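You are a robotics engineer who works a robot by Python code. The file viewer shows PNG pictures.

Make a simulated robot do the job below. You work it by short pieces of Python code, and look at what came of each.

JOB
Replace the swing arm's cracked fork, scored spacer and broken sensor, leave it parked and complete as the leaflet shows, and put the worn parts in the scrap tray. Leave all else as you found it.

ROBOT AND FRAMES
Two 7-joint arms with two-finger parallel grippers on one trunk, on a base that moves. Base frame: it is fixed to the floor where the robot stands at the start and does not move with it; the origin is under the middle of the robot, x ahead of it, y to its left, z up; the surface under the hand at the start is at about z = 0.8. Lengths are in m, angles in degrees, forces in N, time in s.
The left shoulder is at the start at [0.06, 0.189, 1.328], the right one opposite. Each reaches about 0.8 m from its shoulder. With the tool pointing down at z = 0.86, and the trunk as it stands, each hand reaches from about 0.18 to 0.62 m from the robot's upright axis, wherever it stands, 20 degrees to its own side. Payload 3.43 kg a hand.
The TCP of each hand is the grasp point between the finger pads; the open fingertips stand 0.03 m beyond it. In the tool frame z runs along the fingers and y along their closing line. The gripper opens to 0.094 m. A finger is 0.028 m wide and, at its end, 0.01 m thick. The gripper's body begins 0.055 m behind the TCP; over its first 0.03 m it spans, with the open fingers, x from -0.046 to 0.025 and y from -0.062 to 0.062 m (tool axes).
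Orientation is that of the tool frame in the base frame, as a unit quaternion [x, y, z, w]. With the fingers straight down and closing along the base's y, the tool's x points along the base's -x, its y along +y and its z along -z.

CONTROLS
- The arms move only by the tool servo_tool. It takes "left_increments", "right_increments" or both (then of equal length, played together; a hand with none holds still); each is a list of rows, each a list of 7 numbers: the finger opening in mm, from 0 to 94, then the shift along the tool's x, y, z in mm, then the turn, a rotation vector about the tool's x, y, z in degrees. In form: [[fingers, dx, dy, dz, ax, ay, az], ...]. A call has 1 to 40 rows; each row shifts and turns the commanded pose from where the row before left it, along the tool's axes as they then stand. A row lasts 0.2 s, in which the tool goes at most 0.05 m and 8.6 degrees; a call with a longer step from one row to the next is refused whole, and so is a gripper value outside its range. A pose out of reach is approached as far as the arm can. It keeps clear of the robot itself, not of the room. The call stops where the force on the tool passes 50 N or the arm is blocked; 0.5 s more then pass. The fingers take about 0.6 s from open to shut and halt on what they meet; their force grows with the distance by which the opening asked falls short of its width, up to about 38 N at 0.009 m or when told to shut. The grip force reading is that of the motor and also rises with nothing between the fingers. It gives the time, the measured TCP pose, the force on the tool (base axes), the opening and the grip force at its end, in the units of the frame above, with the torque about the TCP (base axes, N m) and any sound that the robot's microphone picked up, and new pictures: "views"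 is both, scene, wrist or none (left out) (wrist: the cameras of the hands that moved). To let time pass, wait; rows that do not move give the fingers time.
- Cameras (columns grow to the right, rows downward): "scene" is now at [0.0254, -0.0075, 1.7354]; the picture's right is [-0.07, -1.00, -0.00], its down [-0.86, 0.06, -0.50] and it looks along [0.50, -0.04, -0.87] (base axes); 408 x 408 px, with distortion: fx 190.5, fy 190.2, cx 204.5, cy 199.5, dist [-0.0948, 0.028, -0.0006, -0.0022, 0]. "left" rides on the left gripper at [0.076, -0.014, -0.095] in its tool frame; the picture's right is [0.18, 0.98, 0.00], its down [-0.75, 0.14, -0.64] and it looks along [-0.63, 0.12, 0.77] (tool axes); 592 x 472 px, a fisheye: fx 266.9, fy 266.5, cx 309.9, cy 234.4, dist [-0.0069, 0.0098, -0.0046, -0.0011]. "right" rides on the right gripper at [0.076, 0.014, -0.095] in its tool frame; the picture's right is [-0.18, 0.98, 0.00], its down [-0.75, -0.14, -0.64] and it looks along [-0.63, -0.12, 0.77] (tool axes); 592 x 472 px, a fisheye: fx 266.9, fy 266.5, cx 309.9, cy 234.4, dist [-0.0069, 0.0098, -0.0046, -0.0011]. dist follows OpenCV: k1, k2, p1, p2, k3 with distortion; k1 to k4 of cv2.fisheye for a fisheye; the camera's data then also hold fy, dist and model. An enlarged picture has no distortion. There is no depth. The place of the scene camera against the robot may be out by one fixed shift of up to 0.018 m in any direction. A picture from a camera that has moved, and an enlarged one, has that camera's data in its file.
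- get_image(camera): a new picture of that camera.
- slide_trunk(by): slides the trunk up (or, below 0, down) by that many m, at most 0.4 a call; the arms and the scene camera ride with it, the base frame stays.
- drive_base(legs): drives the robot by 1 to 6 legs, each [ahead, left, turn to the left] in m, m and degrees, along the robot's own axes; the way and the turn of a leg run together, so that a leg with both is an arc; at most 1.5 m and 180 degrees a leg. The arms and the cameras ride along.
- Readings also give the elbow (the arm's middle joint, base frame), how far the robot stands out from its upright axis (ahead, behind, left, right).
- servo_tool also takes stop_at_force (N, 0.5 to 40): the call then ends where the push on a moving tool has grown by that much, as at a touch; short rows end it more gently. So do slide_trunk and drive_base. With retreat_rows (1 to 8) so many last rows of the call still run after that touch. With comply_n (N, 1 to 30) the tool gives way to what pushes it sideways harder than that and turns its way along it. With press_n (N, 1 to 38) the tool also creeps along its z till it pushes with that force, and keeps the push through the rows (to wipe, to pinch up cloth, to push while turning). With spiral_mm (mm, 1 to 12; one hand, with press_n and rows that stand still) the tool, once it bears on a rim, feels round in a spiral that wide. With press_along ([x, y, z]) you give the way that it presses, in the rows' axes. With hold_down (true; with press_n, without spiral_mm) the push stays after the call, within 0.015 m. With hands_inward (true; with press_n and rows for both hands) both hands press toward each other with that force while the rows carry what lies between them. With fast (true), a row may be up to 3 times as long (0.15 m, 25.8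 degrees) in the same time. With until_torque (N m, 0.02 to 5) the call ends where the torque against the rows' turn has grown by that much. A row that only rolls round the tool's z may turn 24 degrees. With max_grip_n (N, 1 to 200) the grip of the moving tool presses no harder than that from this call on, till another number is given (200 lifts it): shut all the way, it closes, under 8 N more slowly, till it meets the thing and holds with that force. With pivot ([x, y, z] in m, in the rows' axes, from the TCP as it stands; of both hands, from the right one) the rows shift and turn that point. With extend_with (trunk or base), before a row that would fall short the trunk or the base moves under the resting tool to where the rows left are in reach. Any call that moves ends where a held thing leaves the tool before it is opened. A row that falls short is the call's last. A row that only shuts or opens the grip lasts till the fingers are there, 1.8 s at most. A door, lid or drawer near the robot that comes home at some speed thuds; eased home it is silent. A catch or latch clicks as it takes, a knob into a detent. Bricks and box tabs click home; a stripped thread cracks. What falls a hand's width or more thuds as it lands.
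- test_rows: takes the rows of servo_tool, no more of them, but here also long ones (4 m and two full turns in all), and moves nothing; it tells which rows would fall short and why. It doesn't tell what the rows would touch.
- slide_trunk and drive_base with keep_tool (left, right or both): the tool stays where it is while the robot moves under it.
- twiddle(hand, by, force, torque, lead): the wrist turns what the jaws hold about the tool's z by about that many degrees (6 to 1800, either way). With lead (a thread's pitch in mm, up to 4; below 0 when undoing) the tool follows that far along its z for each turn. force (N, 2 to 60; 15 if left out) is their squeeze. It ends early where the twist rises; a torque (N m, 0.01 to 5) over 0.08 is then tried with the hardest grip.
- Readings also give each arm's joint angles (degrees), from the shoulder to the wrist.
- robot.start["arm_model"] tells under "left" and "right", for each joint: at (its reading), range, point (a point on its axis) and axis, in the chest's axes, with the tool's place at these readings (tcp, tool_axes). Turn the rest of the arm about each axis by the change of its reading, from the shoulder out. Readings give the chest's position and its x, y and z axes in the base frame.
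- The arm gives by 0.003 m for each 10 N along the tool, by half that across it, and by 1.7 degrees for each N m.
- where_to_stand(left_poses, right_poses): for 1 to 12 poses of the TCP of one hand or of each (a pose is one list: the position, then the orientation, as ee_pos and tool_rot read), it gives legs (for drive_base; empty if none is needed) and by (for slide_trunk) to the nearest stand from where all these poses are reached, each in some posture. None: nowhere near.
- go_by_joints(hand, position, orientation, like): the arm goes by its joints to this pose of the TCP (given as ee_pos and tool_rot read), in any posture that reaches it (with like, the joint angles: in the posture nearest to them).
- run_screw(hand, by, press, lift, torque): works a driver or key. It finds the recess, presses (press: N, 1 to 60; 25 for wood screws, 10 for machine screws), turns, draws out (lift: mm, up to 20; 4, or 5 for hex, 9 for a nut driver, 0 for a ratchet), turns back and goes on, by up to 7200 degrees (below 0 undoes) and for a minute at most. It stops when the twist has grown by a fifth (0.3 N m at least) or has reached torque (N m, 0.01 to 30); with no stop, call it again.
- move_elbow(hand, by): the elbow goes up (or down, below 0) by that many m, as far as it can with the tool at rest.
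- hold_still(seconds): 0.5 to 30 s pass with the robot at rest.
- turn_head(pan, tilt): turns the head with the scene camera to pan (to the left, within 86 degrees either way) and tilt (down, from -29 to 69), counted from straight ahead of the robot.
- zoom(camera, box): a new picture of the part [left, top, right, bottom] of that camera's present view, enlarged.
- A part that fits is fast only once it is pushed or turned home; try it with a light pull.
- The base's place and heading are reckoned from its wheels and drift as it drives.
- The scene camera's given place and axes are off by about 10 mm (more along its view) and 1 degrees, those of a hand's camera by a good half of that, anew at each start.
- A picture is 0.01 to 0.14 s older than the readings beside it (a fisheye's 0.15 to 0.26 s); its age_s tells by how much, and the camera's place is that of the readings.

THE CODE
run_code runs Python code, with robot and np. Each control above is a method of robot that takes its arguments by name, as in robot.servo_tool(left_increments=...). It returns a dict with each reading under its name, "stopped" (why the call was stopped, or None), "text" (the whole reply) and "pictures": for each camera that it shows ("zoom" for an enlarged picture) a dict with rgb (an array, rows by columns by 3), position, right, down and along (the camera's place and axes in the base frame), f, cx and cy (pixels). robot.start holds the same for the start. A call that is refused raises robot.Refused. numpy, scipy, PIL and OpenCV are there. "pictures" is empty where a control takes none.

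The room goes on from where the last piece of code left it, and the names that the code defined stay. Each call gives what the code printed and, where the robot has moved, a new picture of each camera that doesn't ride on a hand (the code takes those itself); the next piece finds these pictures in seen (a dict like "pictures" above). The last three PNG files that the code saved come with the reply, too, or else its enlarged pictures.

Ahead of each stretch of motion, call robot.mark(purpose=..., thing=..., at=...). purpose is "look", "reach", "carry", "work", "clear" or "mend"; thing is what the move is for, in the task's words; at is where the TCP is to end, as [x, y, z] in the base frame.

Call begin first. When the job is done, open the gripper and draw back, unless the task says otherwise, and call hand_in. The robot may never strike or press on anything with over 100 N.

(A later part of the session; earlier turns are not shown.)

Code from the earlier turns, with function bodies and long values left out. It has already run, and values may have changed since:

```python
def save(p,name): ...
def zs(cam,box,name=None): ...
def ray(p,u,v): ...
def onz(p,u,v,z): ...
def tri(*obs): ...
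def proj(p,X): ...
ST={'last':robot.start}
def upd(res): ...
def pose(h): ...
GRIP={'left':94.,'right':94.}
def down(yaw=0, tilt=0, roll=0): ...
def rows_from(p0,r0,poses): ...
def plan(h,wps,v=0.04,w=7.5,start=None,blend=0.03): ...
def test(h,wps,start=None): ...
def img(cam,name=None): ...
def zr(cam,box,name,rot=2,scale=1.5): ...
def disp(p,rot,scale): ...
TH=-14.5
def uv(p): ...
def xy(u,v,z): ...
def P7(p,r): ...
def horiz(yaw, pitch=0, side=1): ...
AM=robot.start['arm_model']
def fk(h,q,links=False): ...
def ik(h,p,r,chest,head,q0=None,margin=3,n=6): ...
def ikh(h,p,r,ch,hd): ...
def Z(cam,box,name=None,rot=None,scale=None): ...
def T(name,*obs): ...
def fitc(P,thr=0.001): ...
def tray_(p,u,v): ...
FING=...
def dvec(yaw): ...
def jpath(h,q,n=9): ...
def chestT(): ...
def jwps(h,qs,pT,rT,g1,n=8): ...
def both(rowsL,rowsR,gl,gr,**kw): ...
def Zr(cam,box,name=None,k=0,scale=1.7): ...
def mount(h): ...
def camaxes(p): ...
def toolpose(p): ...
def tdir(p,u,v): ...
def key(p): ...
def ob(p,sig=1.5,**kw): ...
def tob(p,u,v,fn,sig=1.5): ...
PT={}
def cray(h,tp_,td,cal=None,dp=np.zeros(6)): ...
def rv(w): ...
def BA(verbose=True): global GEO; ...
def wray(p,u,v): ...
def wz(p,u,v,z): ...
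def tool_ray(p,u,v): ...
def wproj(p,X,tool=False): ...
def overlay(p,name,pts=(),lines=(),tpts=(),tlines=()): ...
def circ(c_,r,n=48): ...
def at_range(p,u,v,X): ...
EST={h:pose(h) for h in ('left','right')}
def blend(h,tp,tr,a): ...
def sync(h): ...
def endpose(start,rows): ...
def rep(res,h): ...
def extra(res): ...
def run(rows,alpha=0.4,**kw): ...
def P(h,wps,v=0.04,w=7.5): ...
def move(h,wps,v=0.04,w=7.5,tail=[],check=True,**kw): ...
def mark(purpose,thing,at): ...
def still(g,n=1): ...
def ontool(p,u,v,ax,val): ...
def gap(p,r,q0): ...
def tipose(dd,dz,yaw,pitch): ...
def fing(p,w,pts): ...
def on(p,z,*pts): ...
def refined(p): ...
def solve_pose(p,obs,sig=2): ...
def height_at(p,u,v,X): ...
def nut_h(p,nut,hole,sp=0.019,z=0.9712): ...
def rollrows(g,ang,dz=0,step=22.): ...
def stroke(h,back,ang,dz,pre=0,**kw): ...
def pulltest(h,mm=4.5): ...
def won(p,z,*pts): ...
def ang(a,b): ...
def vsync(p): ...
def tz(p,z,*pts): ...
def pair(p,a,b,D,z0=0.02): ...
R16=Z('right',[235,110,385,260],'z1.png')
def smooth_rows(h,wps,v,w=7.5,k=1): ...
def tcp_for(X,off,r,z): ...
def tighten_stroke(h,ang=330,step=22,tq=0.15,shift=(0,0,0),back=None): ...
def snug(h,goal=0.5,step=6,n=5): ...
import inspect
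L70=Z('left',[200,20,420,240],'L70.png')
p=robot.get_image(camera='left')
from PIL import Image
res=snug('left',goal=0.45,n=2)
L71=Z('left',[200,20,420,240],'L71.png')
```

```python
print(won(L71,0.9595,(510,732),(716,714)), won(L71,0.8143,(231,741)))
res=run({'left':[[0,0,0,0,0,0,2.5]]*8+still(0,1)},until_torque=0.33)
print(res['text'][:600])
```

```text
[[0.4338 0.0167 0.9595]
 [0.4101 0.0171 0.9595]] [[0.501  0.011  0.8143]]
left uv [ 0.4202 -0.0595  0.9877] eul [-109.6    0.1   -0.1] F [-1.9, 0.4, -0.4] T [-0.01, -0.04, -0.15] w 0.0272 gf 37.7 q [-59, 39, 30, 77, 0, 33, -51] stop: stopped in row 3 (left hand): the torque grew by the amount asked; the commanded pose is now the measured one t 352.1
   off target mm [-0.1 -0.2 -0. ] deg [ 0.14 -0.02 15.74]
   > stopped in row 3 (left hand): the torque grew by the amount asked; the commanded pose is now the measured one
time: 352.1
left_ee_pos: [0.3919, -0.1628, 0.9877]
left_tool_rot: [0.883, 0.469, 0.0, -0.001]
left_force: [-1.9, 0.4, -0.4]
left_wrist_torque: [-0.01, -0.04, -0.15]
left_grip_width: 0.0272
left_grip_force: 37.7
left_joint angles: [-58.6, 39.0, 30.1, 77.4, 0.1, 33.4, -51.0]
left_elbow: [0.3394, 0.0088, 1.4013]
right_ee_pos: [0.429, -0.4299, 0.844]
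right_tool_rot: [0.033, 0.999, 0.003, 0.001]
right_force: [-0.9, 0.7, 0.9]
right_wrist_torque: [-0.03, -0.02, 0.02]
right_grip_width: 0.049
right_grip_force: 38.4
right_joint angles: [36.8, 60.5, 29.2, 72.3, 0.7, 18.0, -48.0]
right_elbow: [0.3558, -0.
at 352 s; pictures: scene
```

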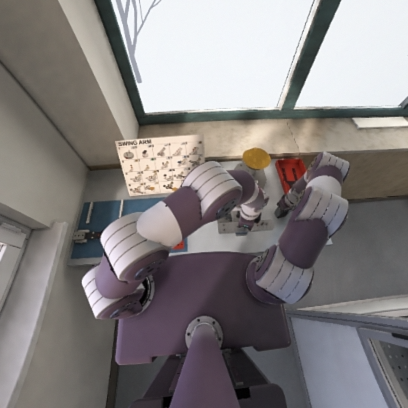

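```python
S71=Z('scene',[50,180,150,280],'S71.png')
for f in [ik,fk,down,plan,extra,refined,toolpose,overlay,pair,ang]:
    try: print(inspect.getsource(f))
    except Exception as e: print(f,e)
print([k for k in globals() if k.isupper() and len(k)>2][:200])
```

```text
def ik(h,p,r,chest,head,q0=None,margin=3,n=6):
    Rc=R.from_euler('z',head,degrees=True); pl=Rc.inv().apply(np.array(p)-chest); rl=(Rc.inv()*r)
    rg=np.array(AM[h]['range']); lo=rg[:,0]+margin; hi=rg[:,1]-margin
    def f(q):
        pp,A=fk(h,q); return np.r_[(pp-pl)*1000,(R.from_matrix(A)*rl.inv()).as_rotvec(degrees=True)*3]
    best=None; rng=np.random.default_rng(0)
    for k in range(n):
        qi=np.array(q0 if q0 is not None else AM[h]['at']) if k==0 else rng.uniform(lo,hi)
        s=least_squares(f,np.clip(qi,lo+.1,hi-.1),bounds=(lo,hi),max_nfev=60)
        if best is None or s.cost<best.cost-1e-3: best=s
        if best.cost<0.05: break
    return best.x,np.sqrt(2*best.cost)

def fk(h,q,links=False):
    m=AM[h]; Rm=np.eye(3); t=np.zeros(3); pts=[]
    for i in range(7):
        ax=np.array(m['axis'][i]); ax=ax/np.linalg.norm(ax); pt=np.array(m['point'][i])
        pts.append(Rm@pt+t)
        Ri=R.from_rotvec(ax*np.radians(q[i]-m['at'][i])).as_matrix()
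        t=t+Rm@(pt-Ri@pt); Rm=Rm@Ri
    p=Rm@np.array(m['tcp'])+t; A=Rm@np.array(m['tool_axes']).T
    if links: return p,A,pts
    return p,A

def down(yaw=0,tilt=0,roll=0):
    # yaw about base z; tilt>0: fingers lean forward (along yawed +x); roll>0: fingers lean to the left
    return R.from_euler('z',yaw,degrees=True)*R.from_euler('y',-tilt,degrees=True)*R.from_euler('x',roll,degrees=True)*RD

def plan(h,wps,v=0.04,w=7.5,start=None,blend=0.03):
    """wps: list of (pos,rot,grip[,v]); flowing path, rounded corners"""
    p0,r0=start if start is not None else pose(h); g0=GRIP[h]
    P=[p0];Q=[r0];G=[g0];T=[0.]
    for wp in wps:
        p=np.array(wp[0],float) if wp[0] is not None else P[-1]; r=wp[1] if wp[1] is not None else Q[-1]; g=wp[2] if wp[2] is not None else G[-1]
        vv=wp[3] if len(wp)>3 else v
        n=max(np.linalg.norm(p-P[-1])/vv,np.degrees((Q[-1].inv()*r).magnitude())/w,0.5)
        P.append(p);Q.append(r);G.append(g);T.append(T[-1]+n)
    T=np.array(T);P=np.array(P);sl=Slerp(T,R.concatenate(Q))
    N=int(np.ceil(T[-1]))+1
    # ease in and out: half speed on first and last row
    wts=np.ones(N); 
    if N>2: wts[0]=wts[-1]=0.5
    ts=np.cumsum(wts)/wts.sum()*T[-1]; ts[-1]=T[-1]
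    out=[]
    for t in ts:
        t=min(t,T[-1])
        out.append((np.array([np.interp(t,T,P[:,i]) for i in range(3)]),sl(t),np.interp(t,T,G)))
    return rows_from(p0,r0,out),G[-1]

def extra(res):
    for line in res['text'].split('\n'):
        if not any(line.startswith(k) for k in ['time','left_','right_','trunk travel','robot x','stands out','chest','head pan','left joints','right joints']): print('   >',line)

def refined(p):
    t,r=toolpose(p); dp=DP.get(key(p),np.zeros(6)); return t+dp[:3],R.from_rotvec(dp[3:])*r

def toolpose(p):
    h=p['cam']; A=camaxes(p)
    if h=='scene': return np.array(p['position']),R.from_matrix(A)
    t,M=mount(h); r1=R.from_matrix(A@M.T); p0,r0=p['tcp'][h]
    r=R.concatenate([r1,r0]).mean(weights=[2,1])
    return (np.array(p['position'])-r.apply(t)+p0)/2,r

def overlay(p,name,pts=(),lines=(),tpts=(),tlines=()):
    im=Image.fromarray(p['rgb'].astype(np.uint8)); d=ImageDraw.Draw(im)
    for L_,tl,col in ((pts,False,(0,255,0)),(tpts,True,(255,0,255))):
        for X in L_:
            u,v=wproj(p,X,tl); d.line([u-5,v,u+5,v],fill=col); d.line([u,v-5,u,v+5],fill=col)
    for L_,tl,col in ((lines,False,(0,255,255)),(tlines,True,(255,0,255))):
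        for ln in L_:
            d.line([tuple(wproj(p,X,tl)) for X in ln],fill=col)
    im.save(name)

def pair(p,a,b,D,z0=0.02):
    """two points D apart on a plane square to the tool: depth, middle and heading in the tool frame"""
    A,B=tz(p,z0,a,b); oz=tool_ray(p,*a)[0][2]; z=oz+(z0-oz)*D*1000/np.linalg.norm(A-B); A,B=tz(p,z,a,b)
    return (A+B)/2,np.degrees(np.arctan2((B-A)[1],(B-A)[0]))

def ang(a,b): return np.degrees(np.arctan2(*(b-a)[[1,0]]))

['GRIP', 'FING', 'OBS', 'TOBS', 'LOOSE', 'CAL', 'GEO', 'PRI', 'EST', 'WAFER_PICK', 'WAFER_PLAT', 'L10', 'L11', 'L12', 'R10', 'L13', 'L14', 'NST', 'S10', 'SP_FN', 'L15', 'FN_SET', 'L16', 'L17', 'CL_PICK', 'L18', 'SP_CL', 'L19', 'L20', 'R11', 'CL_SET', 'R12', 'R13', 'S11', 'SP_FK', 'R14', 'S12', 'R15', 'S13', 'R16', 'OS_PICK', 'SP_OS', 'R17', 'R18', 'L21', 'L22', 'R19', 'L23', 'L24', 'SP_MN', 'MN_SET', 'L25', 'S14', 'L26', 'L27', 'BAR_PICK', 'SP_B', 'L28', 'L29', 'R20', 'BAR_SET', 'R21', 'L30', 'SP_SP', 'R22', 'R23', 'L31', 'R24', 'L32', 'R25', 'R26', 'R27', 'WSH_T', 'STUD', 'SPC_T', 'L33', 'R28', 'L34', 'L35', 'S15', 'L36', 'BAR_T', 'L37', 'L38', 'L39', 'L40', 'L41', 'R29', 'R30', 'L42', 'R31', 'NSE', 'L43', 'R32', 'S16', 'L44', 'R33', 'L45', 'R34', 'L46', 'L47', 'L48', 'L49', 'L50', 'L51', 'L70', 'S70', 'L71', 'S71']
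at 352 s; pictures: S71.png
```

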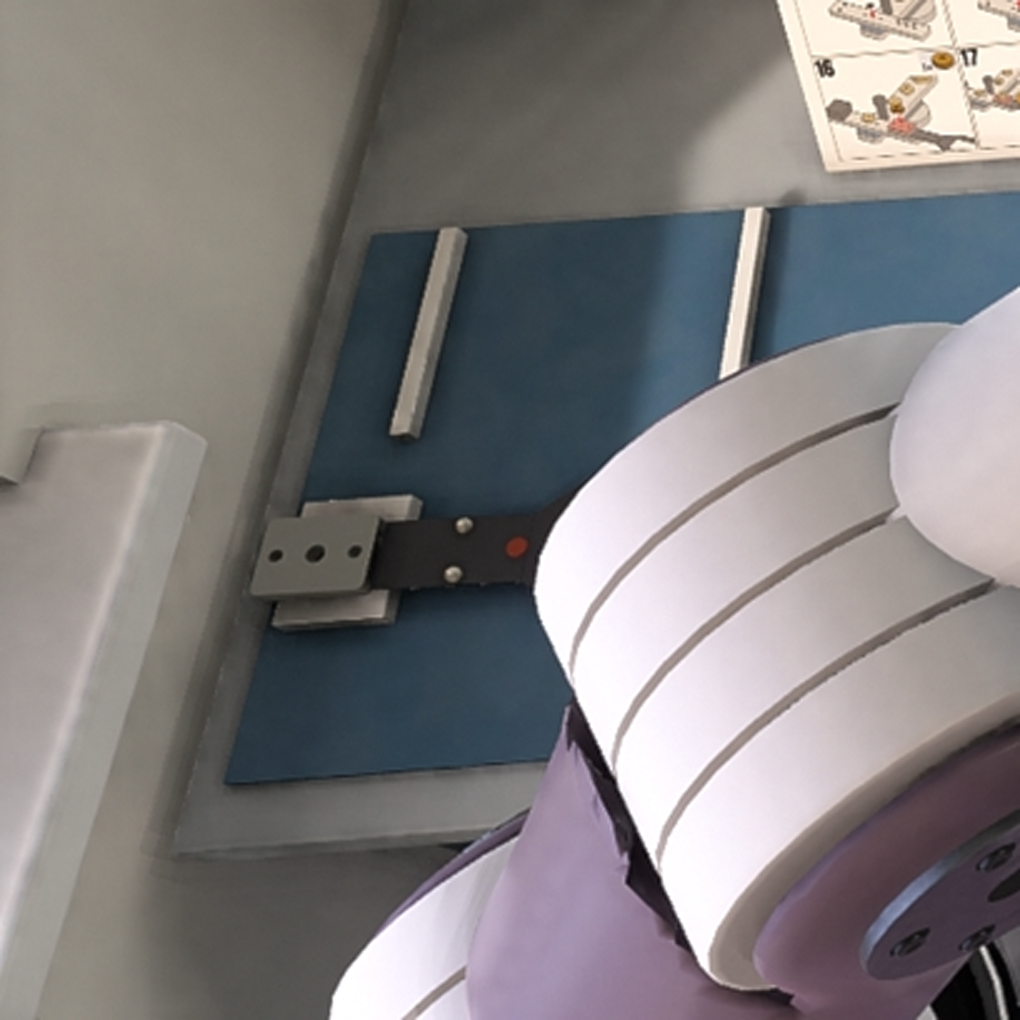

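```python
print('wall base',won(S71,0.801,(175,855),(300,370),(385,100)))
print('mat',won(S71,0.803,(225,783),(371,236)))
print('root',won(S71,0.83,(275,555),(315,553),(355,551),(270,519),(380,514),(366,590),(250,595)))
for z in [0.85,0.9,0.95,1.0,1.05,1.1]:
    print(z,won(S71,z,(42,430),(165,422),(0,1000)).round(3).tolist())
S72=Z('scene',[0,150,160,310],'S72.png')
```

```text
wall base [[0.342  0.7548 0.801 ]
 [0.595  0.7594 0.801 ]
 [0.7694 0.7534 0.801 ]]
mat [[0.3737 0.7389 0.803 ]
 [0.6755 0.7389 0.803 ]]
root [[0.4784 0.7257 0.83  ]
 [0.4779 0.7061 0.83  ]
 [0.4774 0.6864 0.83  ]
 [0.4979 0.7331 0.83  ]
 [0.4962 0.6784 0.83  ]
 [0.4565 0.6762 0.83  ]
 [0.4585 0.7327 0.83  ]]
0.85 [[0.547, 0.846, 0.85], [0.547, 0.786, 0.85], [0.276, 0.779, 0.85]]
0.9 [[0.524, 0.804, 0.9], [0.523, 0.747, 0.9], [0.269, 0.74, 0.9]]
0.95 [[0.5, 0.761, 0.95], [0.5, 0.707, 0.95], [0.261, 0.702, 0.95]]
1.0 [[0.477, 0.718, 1.0], [0.476, 0.668, 1.0], [0.254, 0.663, 1.0]]
1.05 [[0.453, 0.676, 1.05], [0.453, 0.629, 1.05], [0.246, 0.624, 1.05]]
1.1 [[0.43, 0.633, 1.1], [0.429, 0.59, 1.1], [0.239, 0.586, 1.1]]
at 352 s; pictures: S72.png
```

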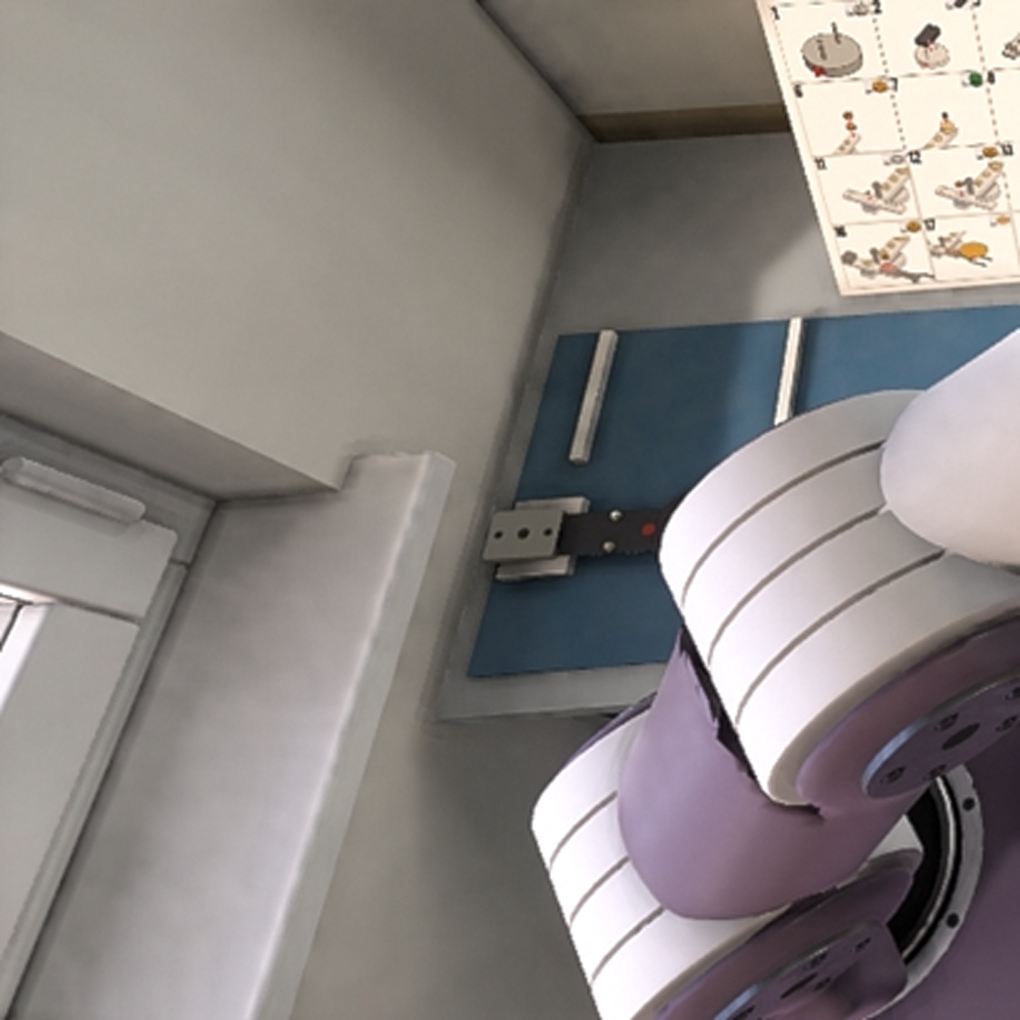

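```python
C=xy(0.498,0.703,0.955)
for k,p in list(globals().items()):
    if isinstance(p,dict) and 'rgb' in p and 'position' in p:
        try:
            u_,v_=wproj(p,C); H,W=p['rgb'].shape[:2]
            d=(C-np.array(p['position']))@np.array(p['along'])
            if 0<u_<W and 0<v_<H and d>0: print(k,p.get('cam'),uv(np.array(p['position'])).round(3),round(u_),round(v_),W,round(p['f']))
        except Exception as e: pass
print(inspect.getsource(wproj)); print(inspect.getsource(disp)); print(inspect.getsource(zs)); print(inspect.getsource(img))
ch=np.array(ST['last']['chest position']); print(ch, uv(ch)); print(FING)
q0=ST['last']['left_joint angles']
for v_,tilt in [(-0.155,0),(-0.20,0),(-0.22,0),(-0.20,8),(-0.20,15),(-0.172,25),(-0.172,35)]:
    for dz in [0,-0.05,-0.1]:
        q,e=ik('left',xy(0.421,v_,0.985),down(TH+90,tilt),ch+[0,0,dz],-14.5,q0=[-58,39,30,77,0,33,150],n=3)
        print(v_,tilt,dz,q.round(),round(e,1))
print(AM['left']['range'])
```

```text
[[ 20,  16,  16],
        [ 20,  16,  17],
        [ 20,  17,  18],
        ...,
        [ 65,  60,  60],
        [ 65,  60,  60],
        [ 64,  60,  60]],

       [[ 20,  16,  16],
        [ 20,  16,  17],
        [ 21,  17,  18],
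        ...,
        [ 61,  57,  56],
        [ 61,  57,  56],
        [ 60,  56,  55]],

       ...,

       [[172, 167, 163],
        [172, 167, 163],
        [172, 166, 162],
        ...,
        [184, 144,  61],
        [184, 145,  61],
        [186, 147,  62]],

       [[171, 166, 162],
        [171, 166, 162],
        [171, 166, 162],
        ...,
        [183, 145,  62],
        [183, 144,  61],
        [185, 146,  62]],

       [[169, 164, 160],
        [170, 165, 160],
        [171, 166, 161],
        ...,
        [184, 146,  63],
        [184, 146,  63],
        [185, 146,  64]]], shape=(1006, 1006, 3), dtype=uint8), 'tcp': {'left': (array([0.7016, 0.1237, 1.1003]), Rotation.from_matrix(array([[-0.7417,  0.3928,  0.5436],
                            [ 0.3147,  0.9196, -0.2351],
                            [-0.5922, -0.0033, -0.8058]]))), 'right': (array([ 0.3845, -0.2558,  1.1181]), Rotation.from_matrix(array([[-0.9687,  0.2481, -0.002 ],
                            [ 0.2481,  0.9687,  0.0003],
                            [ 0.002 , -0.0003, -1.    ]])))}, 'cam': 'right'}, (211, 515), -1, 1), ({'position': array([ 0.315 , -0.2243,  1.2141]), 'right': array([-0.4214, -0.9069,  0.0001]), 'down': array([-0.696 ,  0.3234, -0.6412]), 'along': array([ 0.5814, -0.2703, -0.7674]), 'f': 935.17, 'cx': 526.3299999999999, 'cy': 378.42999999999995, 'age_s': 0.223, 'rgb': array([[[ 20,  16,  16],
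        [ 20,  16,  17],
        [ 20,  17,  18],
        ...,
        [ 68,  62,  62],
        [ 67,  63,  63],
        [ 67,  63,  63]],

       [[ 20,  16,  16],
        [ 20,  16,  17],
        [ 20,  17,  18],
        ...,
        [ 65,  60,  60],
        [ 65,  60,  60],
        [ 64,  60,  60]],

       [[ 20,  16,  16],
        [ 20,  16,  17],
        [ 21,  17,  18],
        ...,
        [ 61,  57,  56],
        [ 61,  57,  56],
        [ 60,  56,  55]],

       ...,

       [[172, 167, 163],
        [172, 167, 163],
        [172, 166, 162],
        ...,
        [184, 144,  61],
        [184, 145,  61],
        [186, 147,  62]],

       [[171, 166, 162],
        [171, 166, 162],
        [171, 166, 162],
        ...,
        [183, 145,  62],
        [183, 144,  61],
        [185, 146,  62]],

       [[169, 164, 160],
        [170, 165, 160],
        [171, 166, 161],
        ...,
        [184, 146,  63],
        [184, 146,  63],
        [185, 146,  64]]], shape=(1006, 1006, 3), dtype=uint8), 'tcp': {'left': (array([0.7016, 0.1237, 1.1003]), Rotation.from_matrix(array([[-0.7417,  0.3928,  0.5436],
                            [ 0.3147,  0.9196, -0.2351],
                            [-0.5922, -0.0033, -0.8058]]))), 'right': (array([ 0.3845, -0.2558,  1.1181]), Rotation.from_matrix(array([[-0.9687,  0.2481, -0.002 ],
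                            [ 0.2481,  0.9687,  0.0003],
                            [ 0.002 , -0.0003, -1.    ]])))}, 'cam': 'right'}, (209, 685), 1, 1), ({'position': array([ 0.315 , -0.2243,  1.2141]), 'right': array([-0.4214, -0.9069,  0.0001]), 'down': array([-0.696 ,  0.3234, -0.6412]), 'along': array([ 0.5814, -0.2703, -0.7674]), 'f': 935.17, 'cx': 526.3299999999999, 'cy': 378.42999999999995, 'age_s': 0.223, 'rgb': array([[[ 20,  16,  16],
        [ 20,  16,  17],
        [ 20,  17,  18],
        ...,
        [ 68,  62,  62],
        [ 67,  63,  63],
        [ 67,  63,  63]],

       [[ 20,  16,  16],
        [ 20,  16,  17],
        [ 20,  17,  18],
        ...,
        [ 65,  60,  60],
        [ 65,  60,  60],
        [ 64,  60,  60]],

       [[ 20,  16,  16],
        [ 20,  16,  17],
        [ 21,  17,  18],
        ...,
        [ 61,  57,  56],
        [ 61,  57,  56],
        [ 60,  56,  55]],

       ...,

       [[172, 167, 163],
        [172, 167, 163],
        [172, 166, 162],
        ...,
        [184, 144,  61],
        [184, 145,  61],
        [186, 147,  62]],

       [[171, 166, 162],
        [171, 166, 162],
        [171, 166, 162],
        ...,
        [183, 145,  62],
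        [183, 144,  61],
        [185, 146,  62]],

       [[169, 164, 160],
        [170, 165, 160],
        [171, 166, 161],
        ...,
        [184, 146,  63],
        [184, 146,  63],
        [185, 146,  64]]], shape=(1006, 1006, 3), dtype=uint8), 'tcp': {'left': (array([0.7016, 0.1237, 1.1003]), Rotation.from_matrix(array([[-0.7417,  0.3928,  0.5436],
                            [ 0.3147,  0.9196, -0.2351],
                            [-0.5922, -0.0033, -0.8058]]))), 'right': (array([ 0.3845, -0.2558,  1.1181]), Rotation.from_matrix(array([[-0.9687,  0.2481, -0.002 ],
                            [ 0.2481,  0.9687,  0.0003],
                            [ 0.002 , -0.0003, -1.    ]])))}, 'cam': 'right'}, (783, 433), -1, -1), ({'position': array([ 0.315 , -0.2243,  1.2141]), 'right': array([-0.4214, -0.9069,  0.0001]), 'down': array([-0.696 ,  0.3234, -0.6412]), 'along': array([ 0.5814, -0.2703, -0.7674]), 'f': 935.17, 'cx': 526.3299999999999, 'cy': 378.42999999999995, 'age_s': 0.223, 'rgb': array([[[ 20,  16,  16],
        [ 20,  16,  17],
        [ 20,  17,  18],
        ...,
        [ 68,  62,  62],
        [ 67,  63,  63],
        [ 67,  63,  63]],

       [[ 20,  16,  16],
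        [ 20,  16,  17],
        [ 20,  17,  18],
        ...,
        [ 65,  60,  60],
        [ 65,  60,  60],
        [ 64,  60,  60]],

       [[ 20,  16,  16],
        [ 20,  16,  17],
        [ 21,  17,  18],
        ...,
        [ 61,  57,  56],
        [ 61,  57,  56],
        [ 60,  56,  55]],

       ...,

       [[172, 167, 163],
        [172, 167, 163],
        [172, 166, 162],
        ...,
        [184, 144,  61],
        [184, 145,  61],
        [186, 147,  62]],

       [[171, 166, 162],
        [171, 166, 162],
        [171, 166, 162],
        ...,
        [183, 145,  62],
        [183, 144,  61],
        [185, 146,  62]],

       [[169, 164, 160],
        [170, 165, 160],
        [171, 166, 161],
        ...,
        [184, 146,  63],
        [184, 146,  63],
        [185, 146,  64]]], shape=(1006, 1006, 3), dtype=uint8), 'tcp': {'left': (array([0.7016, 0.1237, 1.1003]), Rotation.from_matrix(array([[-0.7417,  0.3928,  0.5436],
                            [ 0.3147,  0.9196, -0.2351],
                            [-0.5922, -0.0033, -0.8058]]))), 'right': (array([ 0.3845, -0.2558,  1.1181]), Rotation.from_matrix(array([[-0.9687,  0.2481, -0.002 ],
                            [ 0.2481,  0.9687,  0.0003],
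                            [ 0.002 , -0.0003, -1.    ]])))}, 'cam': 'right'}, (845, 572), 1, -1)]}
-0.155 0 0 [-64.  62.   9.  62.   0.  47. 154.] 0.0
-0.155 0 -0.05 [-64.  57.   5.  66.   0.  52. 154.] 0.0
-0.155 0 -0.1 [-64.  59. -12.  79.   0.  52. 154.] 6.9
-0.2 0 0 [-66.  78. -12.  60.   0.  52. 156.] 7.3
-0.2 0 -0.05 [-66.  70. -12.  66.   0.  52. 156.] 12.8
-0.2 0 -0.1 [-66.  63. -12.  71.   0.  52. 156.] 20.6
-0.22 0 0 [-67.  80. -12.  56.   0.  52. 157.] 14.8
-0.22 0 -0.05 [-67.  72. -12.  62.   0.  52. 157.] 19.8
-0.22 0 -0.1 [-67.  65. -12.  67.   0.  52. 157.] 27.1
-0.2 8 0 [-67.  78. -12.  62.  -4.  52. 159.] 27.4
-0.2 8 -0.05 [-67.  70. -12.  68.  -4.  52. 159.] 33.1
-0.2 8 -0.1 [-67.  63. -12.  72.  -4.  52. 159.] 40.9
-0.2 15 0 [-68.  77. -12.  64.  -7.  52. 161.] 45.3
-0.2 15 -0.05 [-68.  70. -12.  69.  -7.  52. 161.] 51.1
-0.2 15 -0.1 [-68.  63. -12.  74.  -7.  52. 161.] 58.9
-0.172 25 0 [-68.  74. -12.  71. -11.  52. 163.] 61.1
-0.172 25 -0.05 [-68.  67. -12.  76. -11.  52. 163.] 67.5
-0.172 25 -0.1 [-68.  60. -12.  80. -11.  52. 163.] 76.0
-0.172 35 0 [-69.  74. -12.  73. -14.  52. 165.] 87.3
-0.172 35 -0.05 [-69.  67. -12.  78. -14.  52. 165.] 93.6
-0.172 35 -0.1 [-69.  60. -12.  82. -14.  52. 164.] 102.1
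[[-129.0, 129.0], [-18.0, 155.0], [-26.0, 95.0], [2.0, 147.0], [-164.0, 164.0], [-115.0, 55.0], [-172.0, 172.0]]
at 352 s; pictures: none, as the robot has not moved
```

```python
for k,p in list(globals().items()):
    if isinstance(p,dict) and 'rgb' in p and 'position' in p:
        try:
            u_,v_=wproj(p,C); H,W=p['rgb'].shape[:2]
            d=(C-np.array(p['position']))@np.array(p['along'])
            if 0<u_<W and 0<v_<H and d>0: print(k,p.get('cam'),uv(np.array(p['position'])).round(3),round(u_),round(v_),W,round(p['f']))
        except Exception as e: pass
print(uv(ch)); print(robot.start['pictures'].keys(), [k for k in robot.start['pictures']['scene'] ])
```

```text
S71 scene [0.156 0.119 1.66 ] 167 421 1020 1778
S72 scene [0.156 0.119 1.66 ] 431 451 1020 1106
[0.1322 0.1257 1.2522]
dict_keys(['scene', 'right', 'left']) ['position', 'right', 'down', 'along', 'f', 'cx', 'cy', 'fy', 'dist', 'model', 'age_s', 'rgb']
at 352 s; pictures: none, as the robot has not moved
```

```python
import cv2
p0=robot.start['pictures']['scene']
print(proj(p0,C), proj(p0,xy(0.478,0.706,0.83)))
im=p0['rgb'][90:230,0:140]
Image.fromarray(im).resize((980,980),Image.BICUBIC).save('st.png')
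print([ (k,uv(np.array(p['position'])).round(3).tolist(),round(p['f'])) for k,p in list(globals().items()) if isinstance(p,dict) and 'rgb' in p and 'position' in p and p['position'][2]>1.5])
```

```text
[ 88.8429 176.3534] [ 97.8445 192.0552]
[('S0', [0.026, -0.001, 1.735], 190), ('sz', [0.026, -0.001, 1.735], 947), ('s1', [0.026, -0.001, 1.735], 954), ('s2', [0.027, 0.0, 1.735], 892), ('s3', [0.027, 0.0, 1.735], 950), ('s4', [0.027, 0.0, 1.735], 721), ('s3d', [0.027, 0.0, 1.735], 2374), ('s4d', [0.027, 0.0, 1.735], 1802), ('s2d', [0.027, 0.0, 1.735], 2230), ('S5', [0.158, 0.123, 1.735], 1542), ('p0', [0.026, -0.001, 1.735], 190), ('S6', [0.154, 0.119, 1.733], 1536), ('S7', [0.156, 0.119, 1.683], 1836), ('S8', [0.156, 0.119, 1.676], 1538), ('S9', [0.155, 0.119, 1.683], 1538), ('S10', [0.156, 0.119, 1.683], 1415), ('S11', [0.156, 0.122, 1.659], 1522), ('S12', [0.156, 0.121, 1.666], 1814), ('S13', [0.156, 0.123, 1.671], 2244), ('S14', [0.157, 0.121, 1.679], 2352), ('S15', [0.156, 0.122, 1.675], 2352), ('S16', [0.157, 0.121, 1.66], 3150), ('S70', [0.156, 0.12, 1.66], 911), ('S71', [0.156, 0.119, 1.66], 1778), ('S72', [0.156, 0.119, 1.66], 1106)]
at 352 s; pictures: st.png
```

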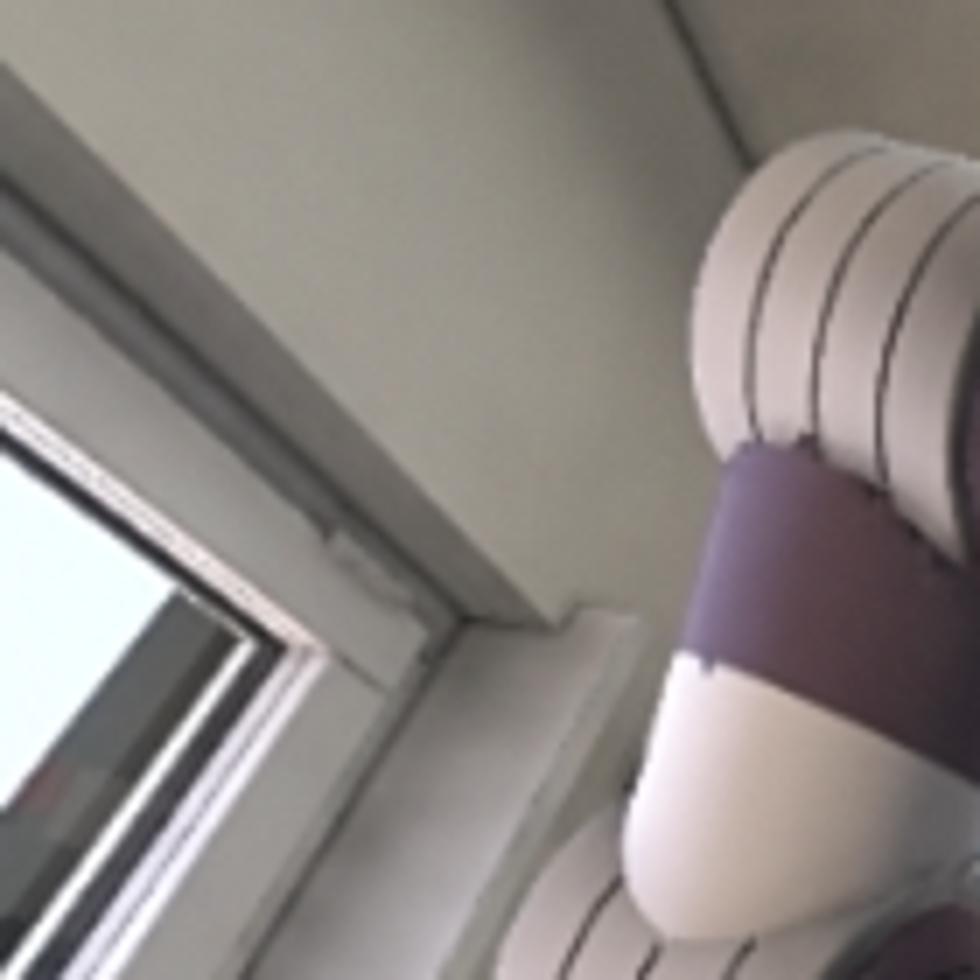

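```python
sync('left')
FK_H=xy(0.477,0.585,0.975); SE_H=xy(0.4208,0.018,1.06)
lw=[(xy(0.4202,-0.0595,1.035),down(TH-109.6),40,0.03),(xy(0.42,0.02,1.05),down(TH-85),44),(xy(0.44,0.27,1.04),down(TH+0),50),(FK_H,down(TH+90),54)]
GRIP['left']=40
lrows=still(40,2)+P('left',lw,v=0.04,w=7.8)
rw=[(xy(0.5231,-0.3088,0.89),down(TH+10.6),0,0.02),(xy(0.51,-0.30,1.0),down(TH+0),0,0.03),(xy(0.47,-0.22,1.06),down(TH-25),0,0.03),(SE_H,down(TH-89.8),0,0.025)]
rrows=still(0,3)+smooth_rows('right',rw,0.03,w=7)
print(len(lrows),len(rrows))
t=robot.test_rows(left_increments=(lrows+still(54,40))[:36],right_increments=(rrows+still(0,40))[:36])['text']; print(t)
```

```text
31 26
every row is in reach
at 352 s; pictures: scene
```

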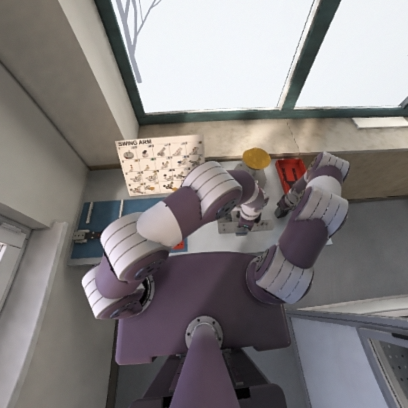

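```python
mark('carry','new sensor',SE_H)
res=run({'left':lrows+still(54,2),'right':rrows})
print(uv(np.array(res['left_elbow'])),uv(np.array(res['right_elbow'])))
R40=Z('right',[200,20,420,240],'R40.png')
L72=Z('left',[150,20,470,340],'L72.png')
```

```text
left uv [0.47   0.5861 0.9718] eul [90.3  0.1  0.1] F [1.3, 0.4, -0.7] T [0.01, 0.01, -0.02] w 0.0528 gf 0.1 q [44, 32, 36, 87, 0, 24, 46] stop: None t 359.6
   off target mm [-7.   1.1 -3.2] deg [-0.09  0.07  0.28]
right uv [0.4187 0.0176 1.0616] eul [-89.9   0.2  -0. ] F [-0.1, 0.2, 0.1] T [-0.02, -0.02, -0.01] w 0.049 gf 37.9 q [-18, 2, 35, 126, 1, 16, 107] stop: None t 359.6
   off target mm [-2.1 -0.4  1.6] deg [ 0.16  0.02 -0.08]
[0.368  0.487  1.4083] [ 0.3145 -0.0196  1.5145]
at 360 s; pictures: scene, R40.png, L72.png
```

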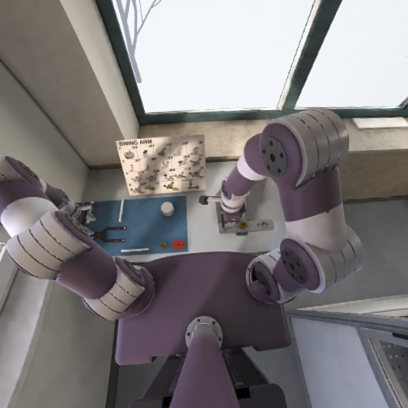

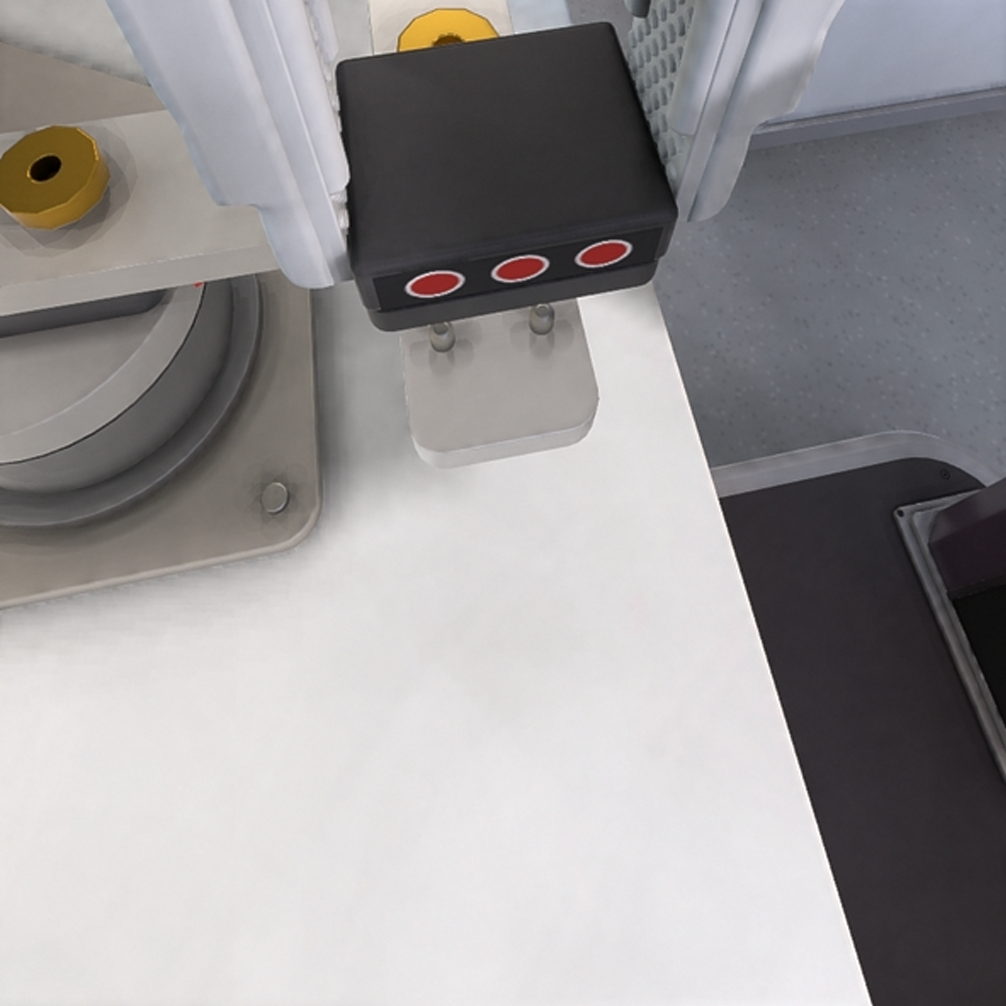

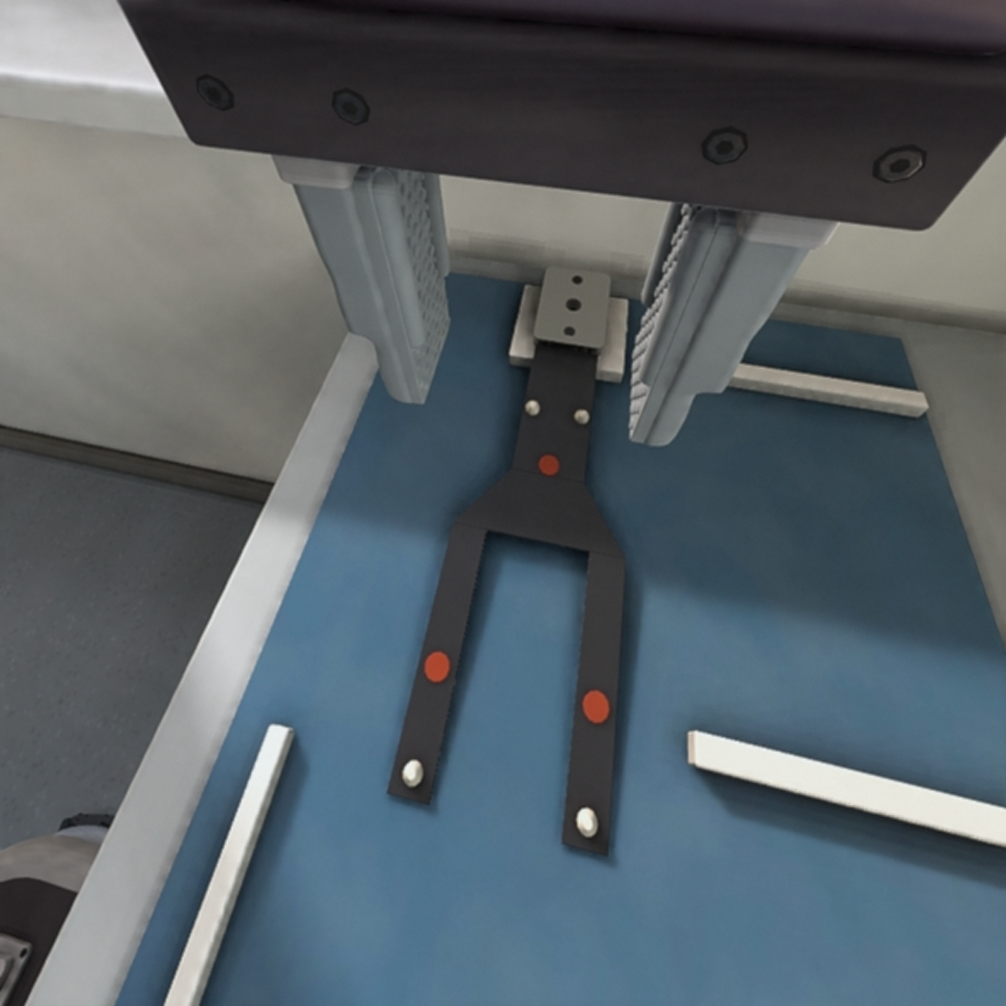

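```python
R41=Z('right',[235,110,385,260],'R41.png')
save(R16,'R16.png')
print(uv(R16['tcp']['right'][0]),uv(refined(R16)[0]))
print(won(R40,0.8143,(274,497)))
```

```text
[0.4194 0.0166 0.9945] [0.42   0.0163 0.9942]
[[0.5012 0.0104 0.8143]]
at 360 s; pictures: R41.png, R16.png
```

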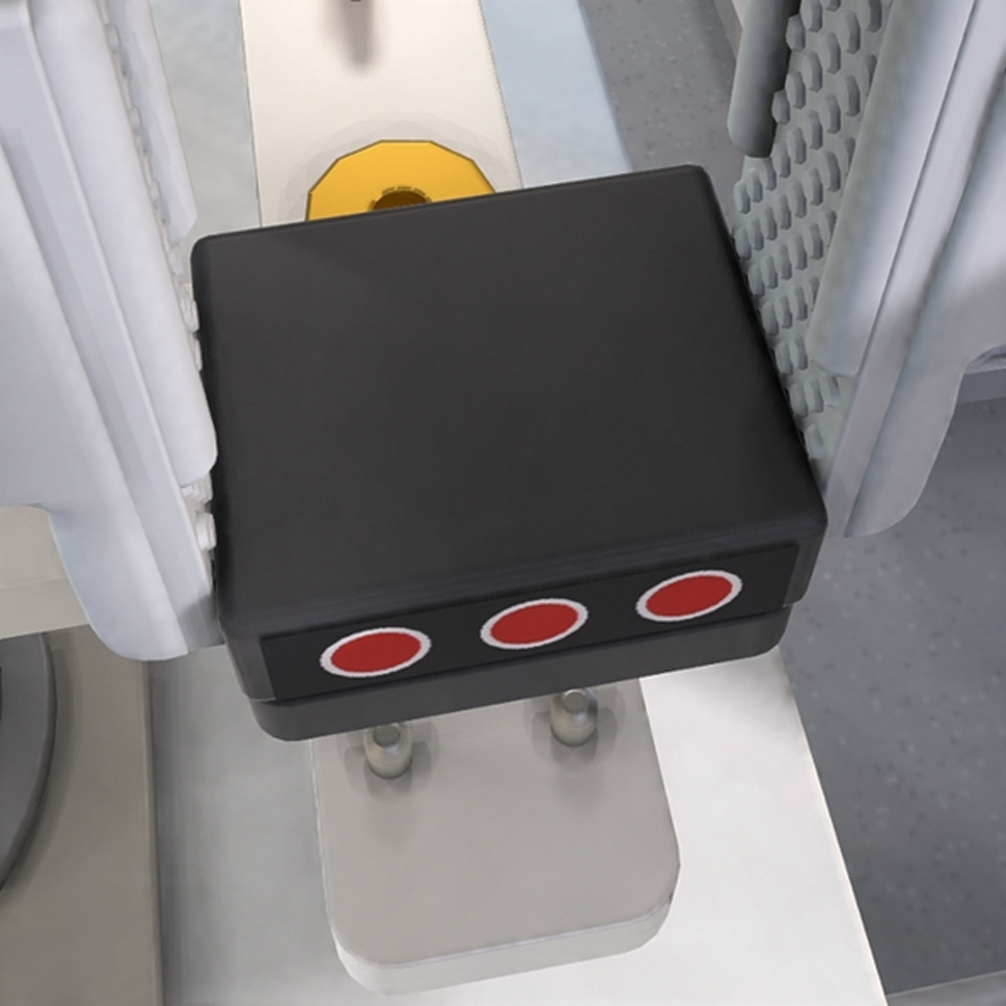

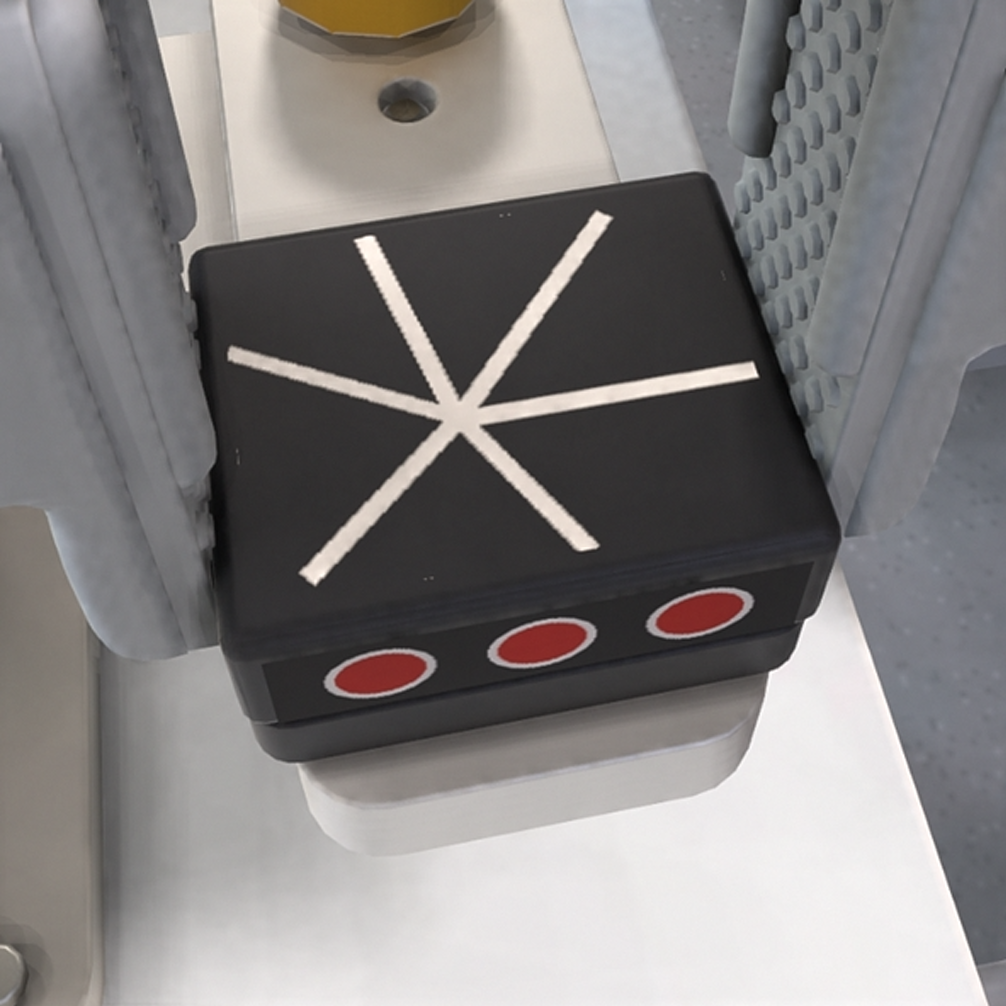

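```python
def rect(p,px,W):
    m1,a1=pair(p,px[0],px[1],W); m2,a2=pair(p,px[3],px[2],W)
    z=(m1[2]+m2[2])/2000; q=tz(p,z,*px); return q.mean(0).round(1),m1.round(1),m2.round(1),round(a1,1),round(a2,1)
print('new',rect(R41,[(193,240),(707,164),(828,510),(220,620)],0.05))
print('old',rect(R16,[(190,250),(712,171),(841,528),(220,648)],0.05))
print(pair(R41,(375,652),(689,596),0.0264),pair(R16,(381,674),(700,612),0.0264))
pp=won(R41,0.9595,(388,734),(575,701)); print(pp,pp.mean(0),ang(pp[1],pp[0]))
print(won(R41,0.952,(389,762),(573,729)))
print(uv(toolpose(R41)[0]))
```

```text
new (array([-3. , -0.1, 20. ]), array([-22.3,  -0.2,  20.3]), array([16.1, -0.1, 19.7]), np.float64(-90.1), np.float64(-90.5))
old (array([-0.5, -0. , 18.4]), array([-20.2,  -0. ,  18.9]), array([18.9, -0.1, 18. ]), np.float64(-90.4), np.float64(-91.1))
(array([18.5785,  0.1096, 25.6201]), np.float64(-90.04807448860853)) (array([20.9105, -0.1269, 24.1718]), np.float64(-90.87830712281605))
[[0.4335 0.0151 0.9595]
 [0.4094 0.0152 0.9595]] [0.4215 0.0151 0.9595] -0.27554055332973065
[[0.4339 0.0159 0.952 ]
 [0.4096 0.016  0.952 ]]
[0.4201 0.0178 1.0607]
at 360 s; pictures: none, as the robot has not moved
```

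```python
print(uv(EST['right'][0]))
EST['right']=((toolpose(R41)[0]+EST['right'][0])/2,EST['right'][1])
SE_T=xy(0.4212,0.019,0.9957)
mark('carry','new sensor',SE_T)
res=move('right',[(SE_T+[0,0,0.0125],down(TH-90),0)],v=0.015,tail=still(0,2))
R42=Z('right',[235,110,385,260],'R42.png')
R43=Z('right',[200,20,420,240],'R43.png')
print(uv(toolpose(R42)[0]))
```

```text
[0.42   0.0178 1.0606]
right uv [0.4208 0.0176 1.0085] eul [-89.9   0.2  -0. ] F [-0.9, 0.6, -0.7] T [-0.03, 0.0, -0.01] w 0.049 gf 37.7 q [-18, 12, 42, 121, 3, 5, 106] stop: None t 361.1
   off target mm [-0.4 -1.4  0.3] deg [0.16 0.02 0.12]
[0.4212 0.0173 1.0081]
at 361 s; pictures: scene, R42.png, R43.png
```

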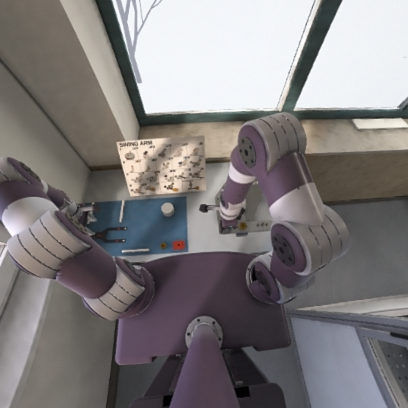

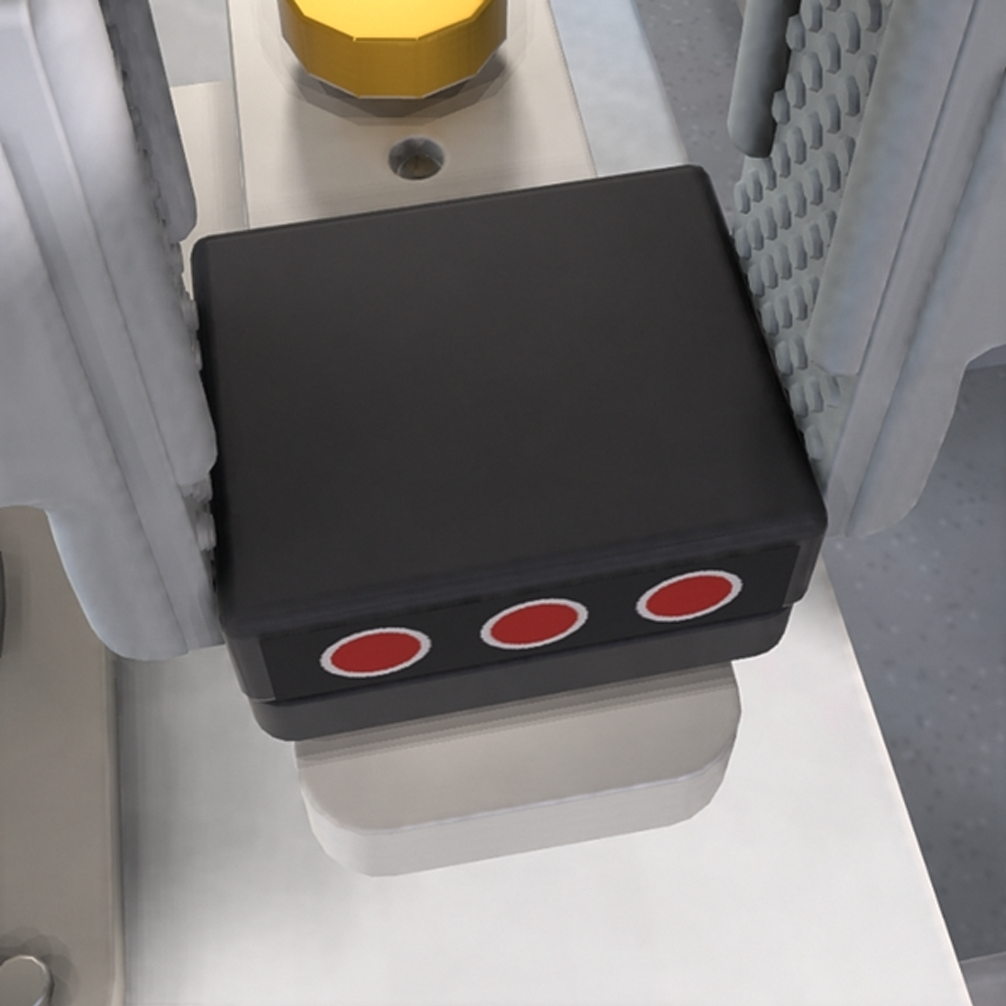

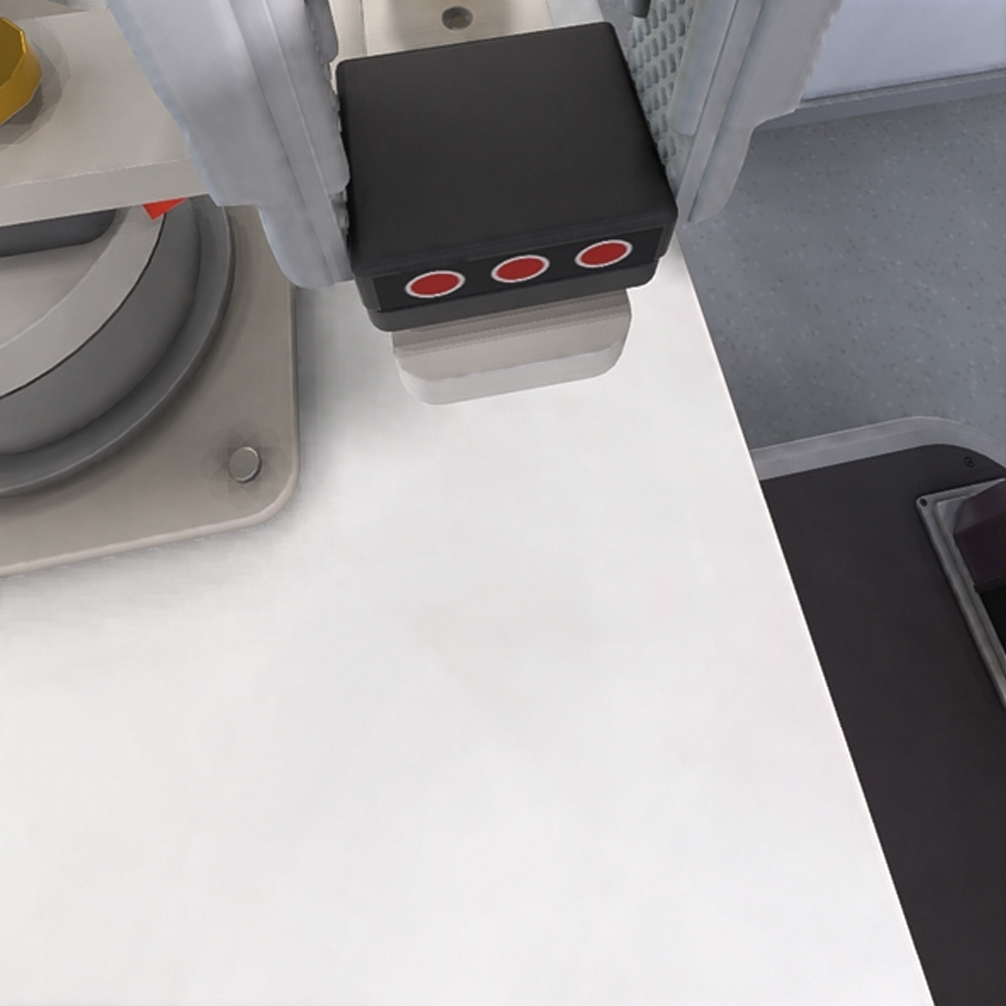

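```python
a=won(R42,0.952,(416,158),(380,833),(690,770),(297,760),(738,690)); b=won(R16,0.952,(408,100),(385,807),(715,738),(302,765),(766,690))
print(a,b,sep='\n')
print(won(R43,0.8143,(245,464)), uv(EST['right'][0]))
```

```text
[[ 0.421  -0.041   0.952 ]
 [ 0.4365  0.0405  0.952 ]
 [ 0.4063  0.0401  0.952 ]
 [ 0.4435  0.0323  0.952 ]
 [ 0.3996  0.0333  0.952 ]]
[[ 0.4209 -0.0399  0.952 ]
 [ 0.4342  0.0417  0.952 ]
 [ 0.4045  0.0409  0.952 ]
 [ 0.4409  0.0369  0.952 ]
 [ 0.3988  0.0375  0.952 ]]
[[0.5007 0.011  0.8143]] [0.421  0.0184 1.0083]
at 361 s; pictures: none, as the robot has not moved
```

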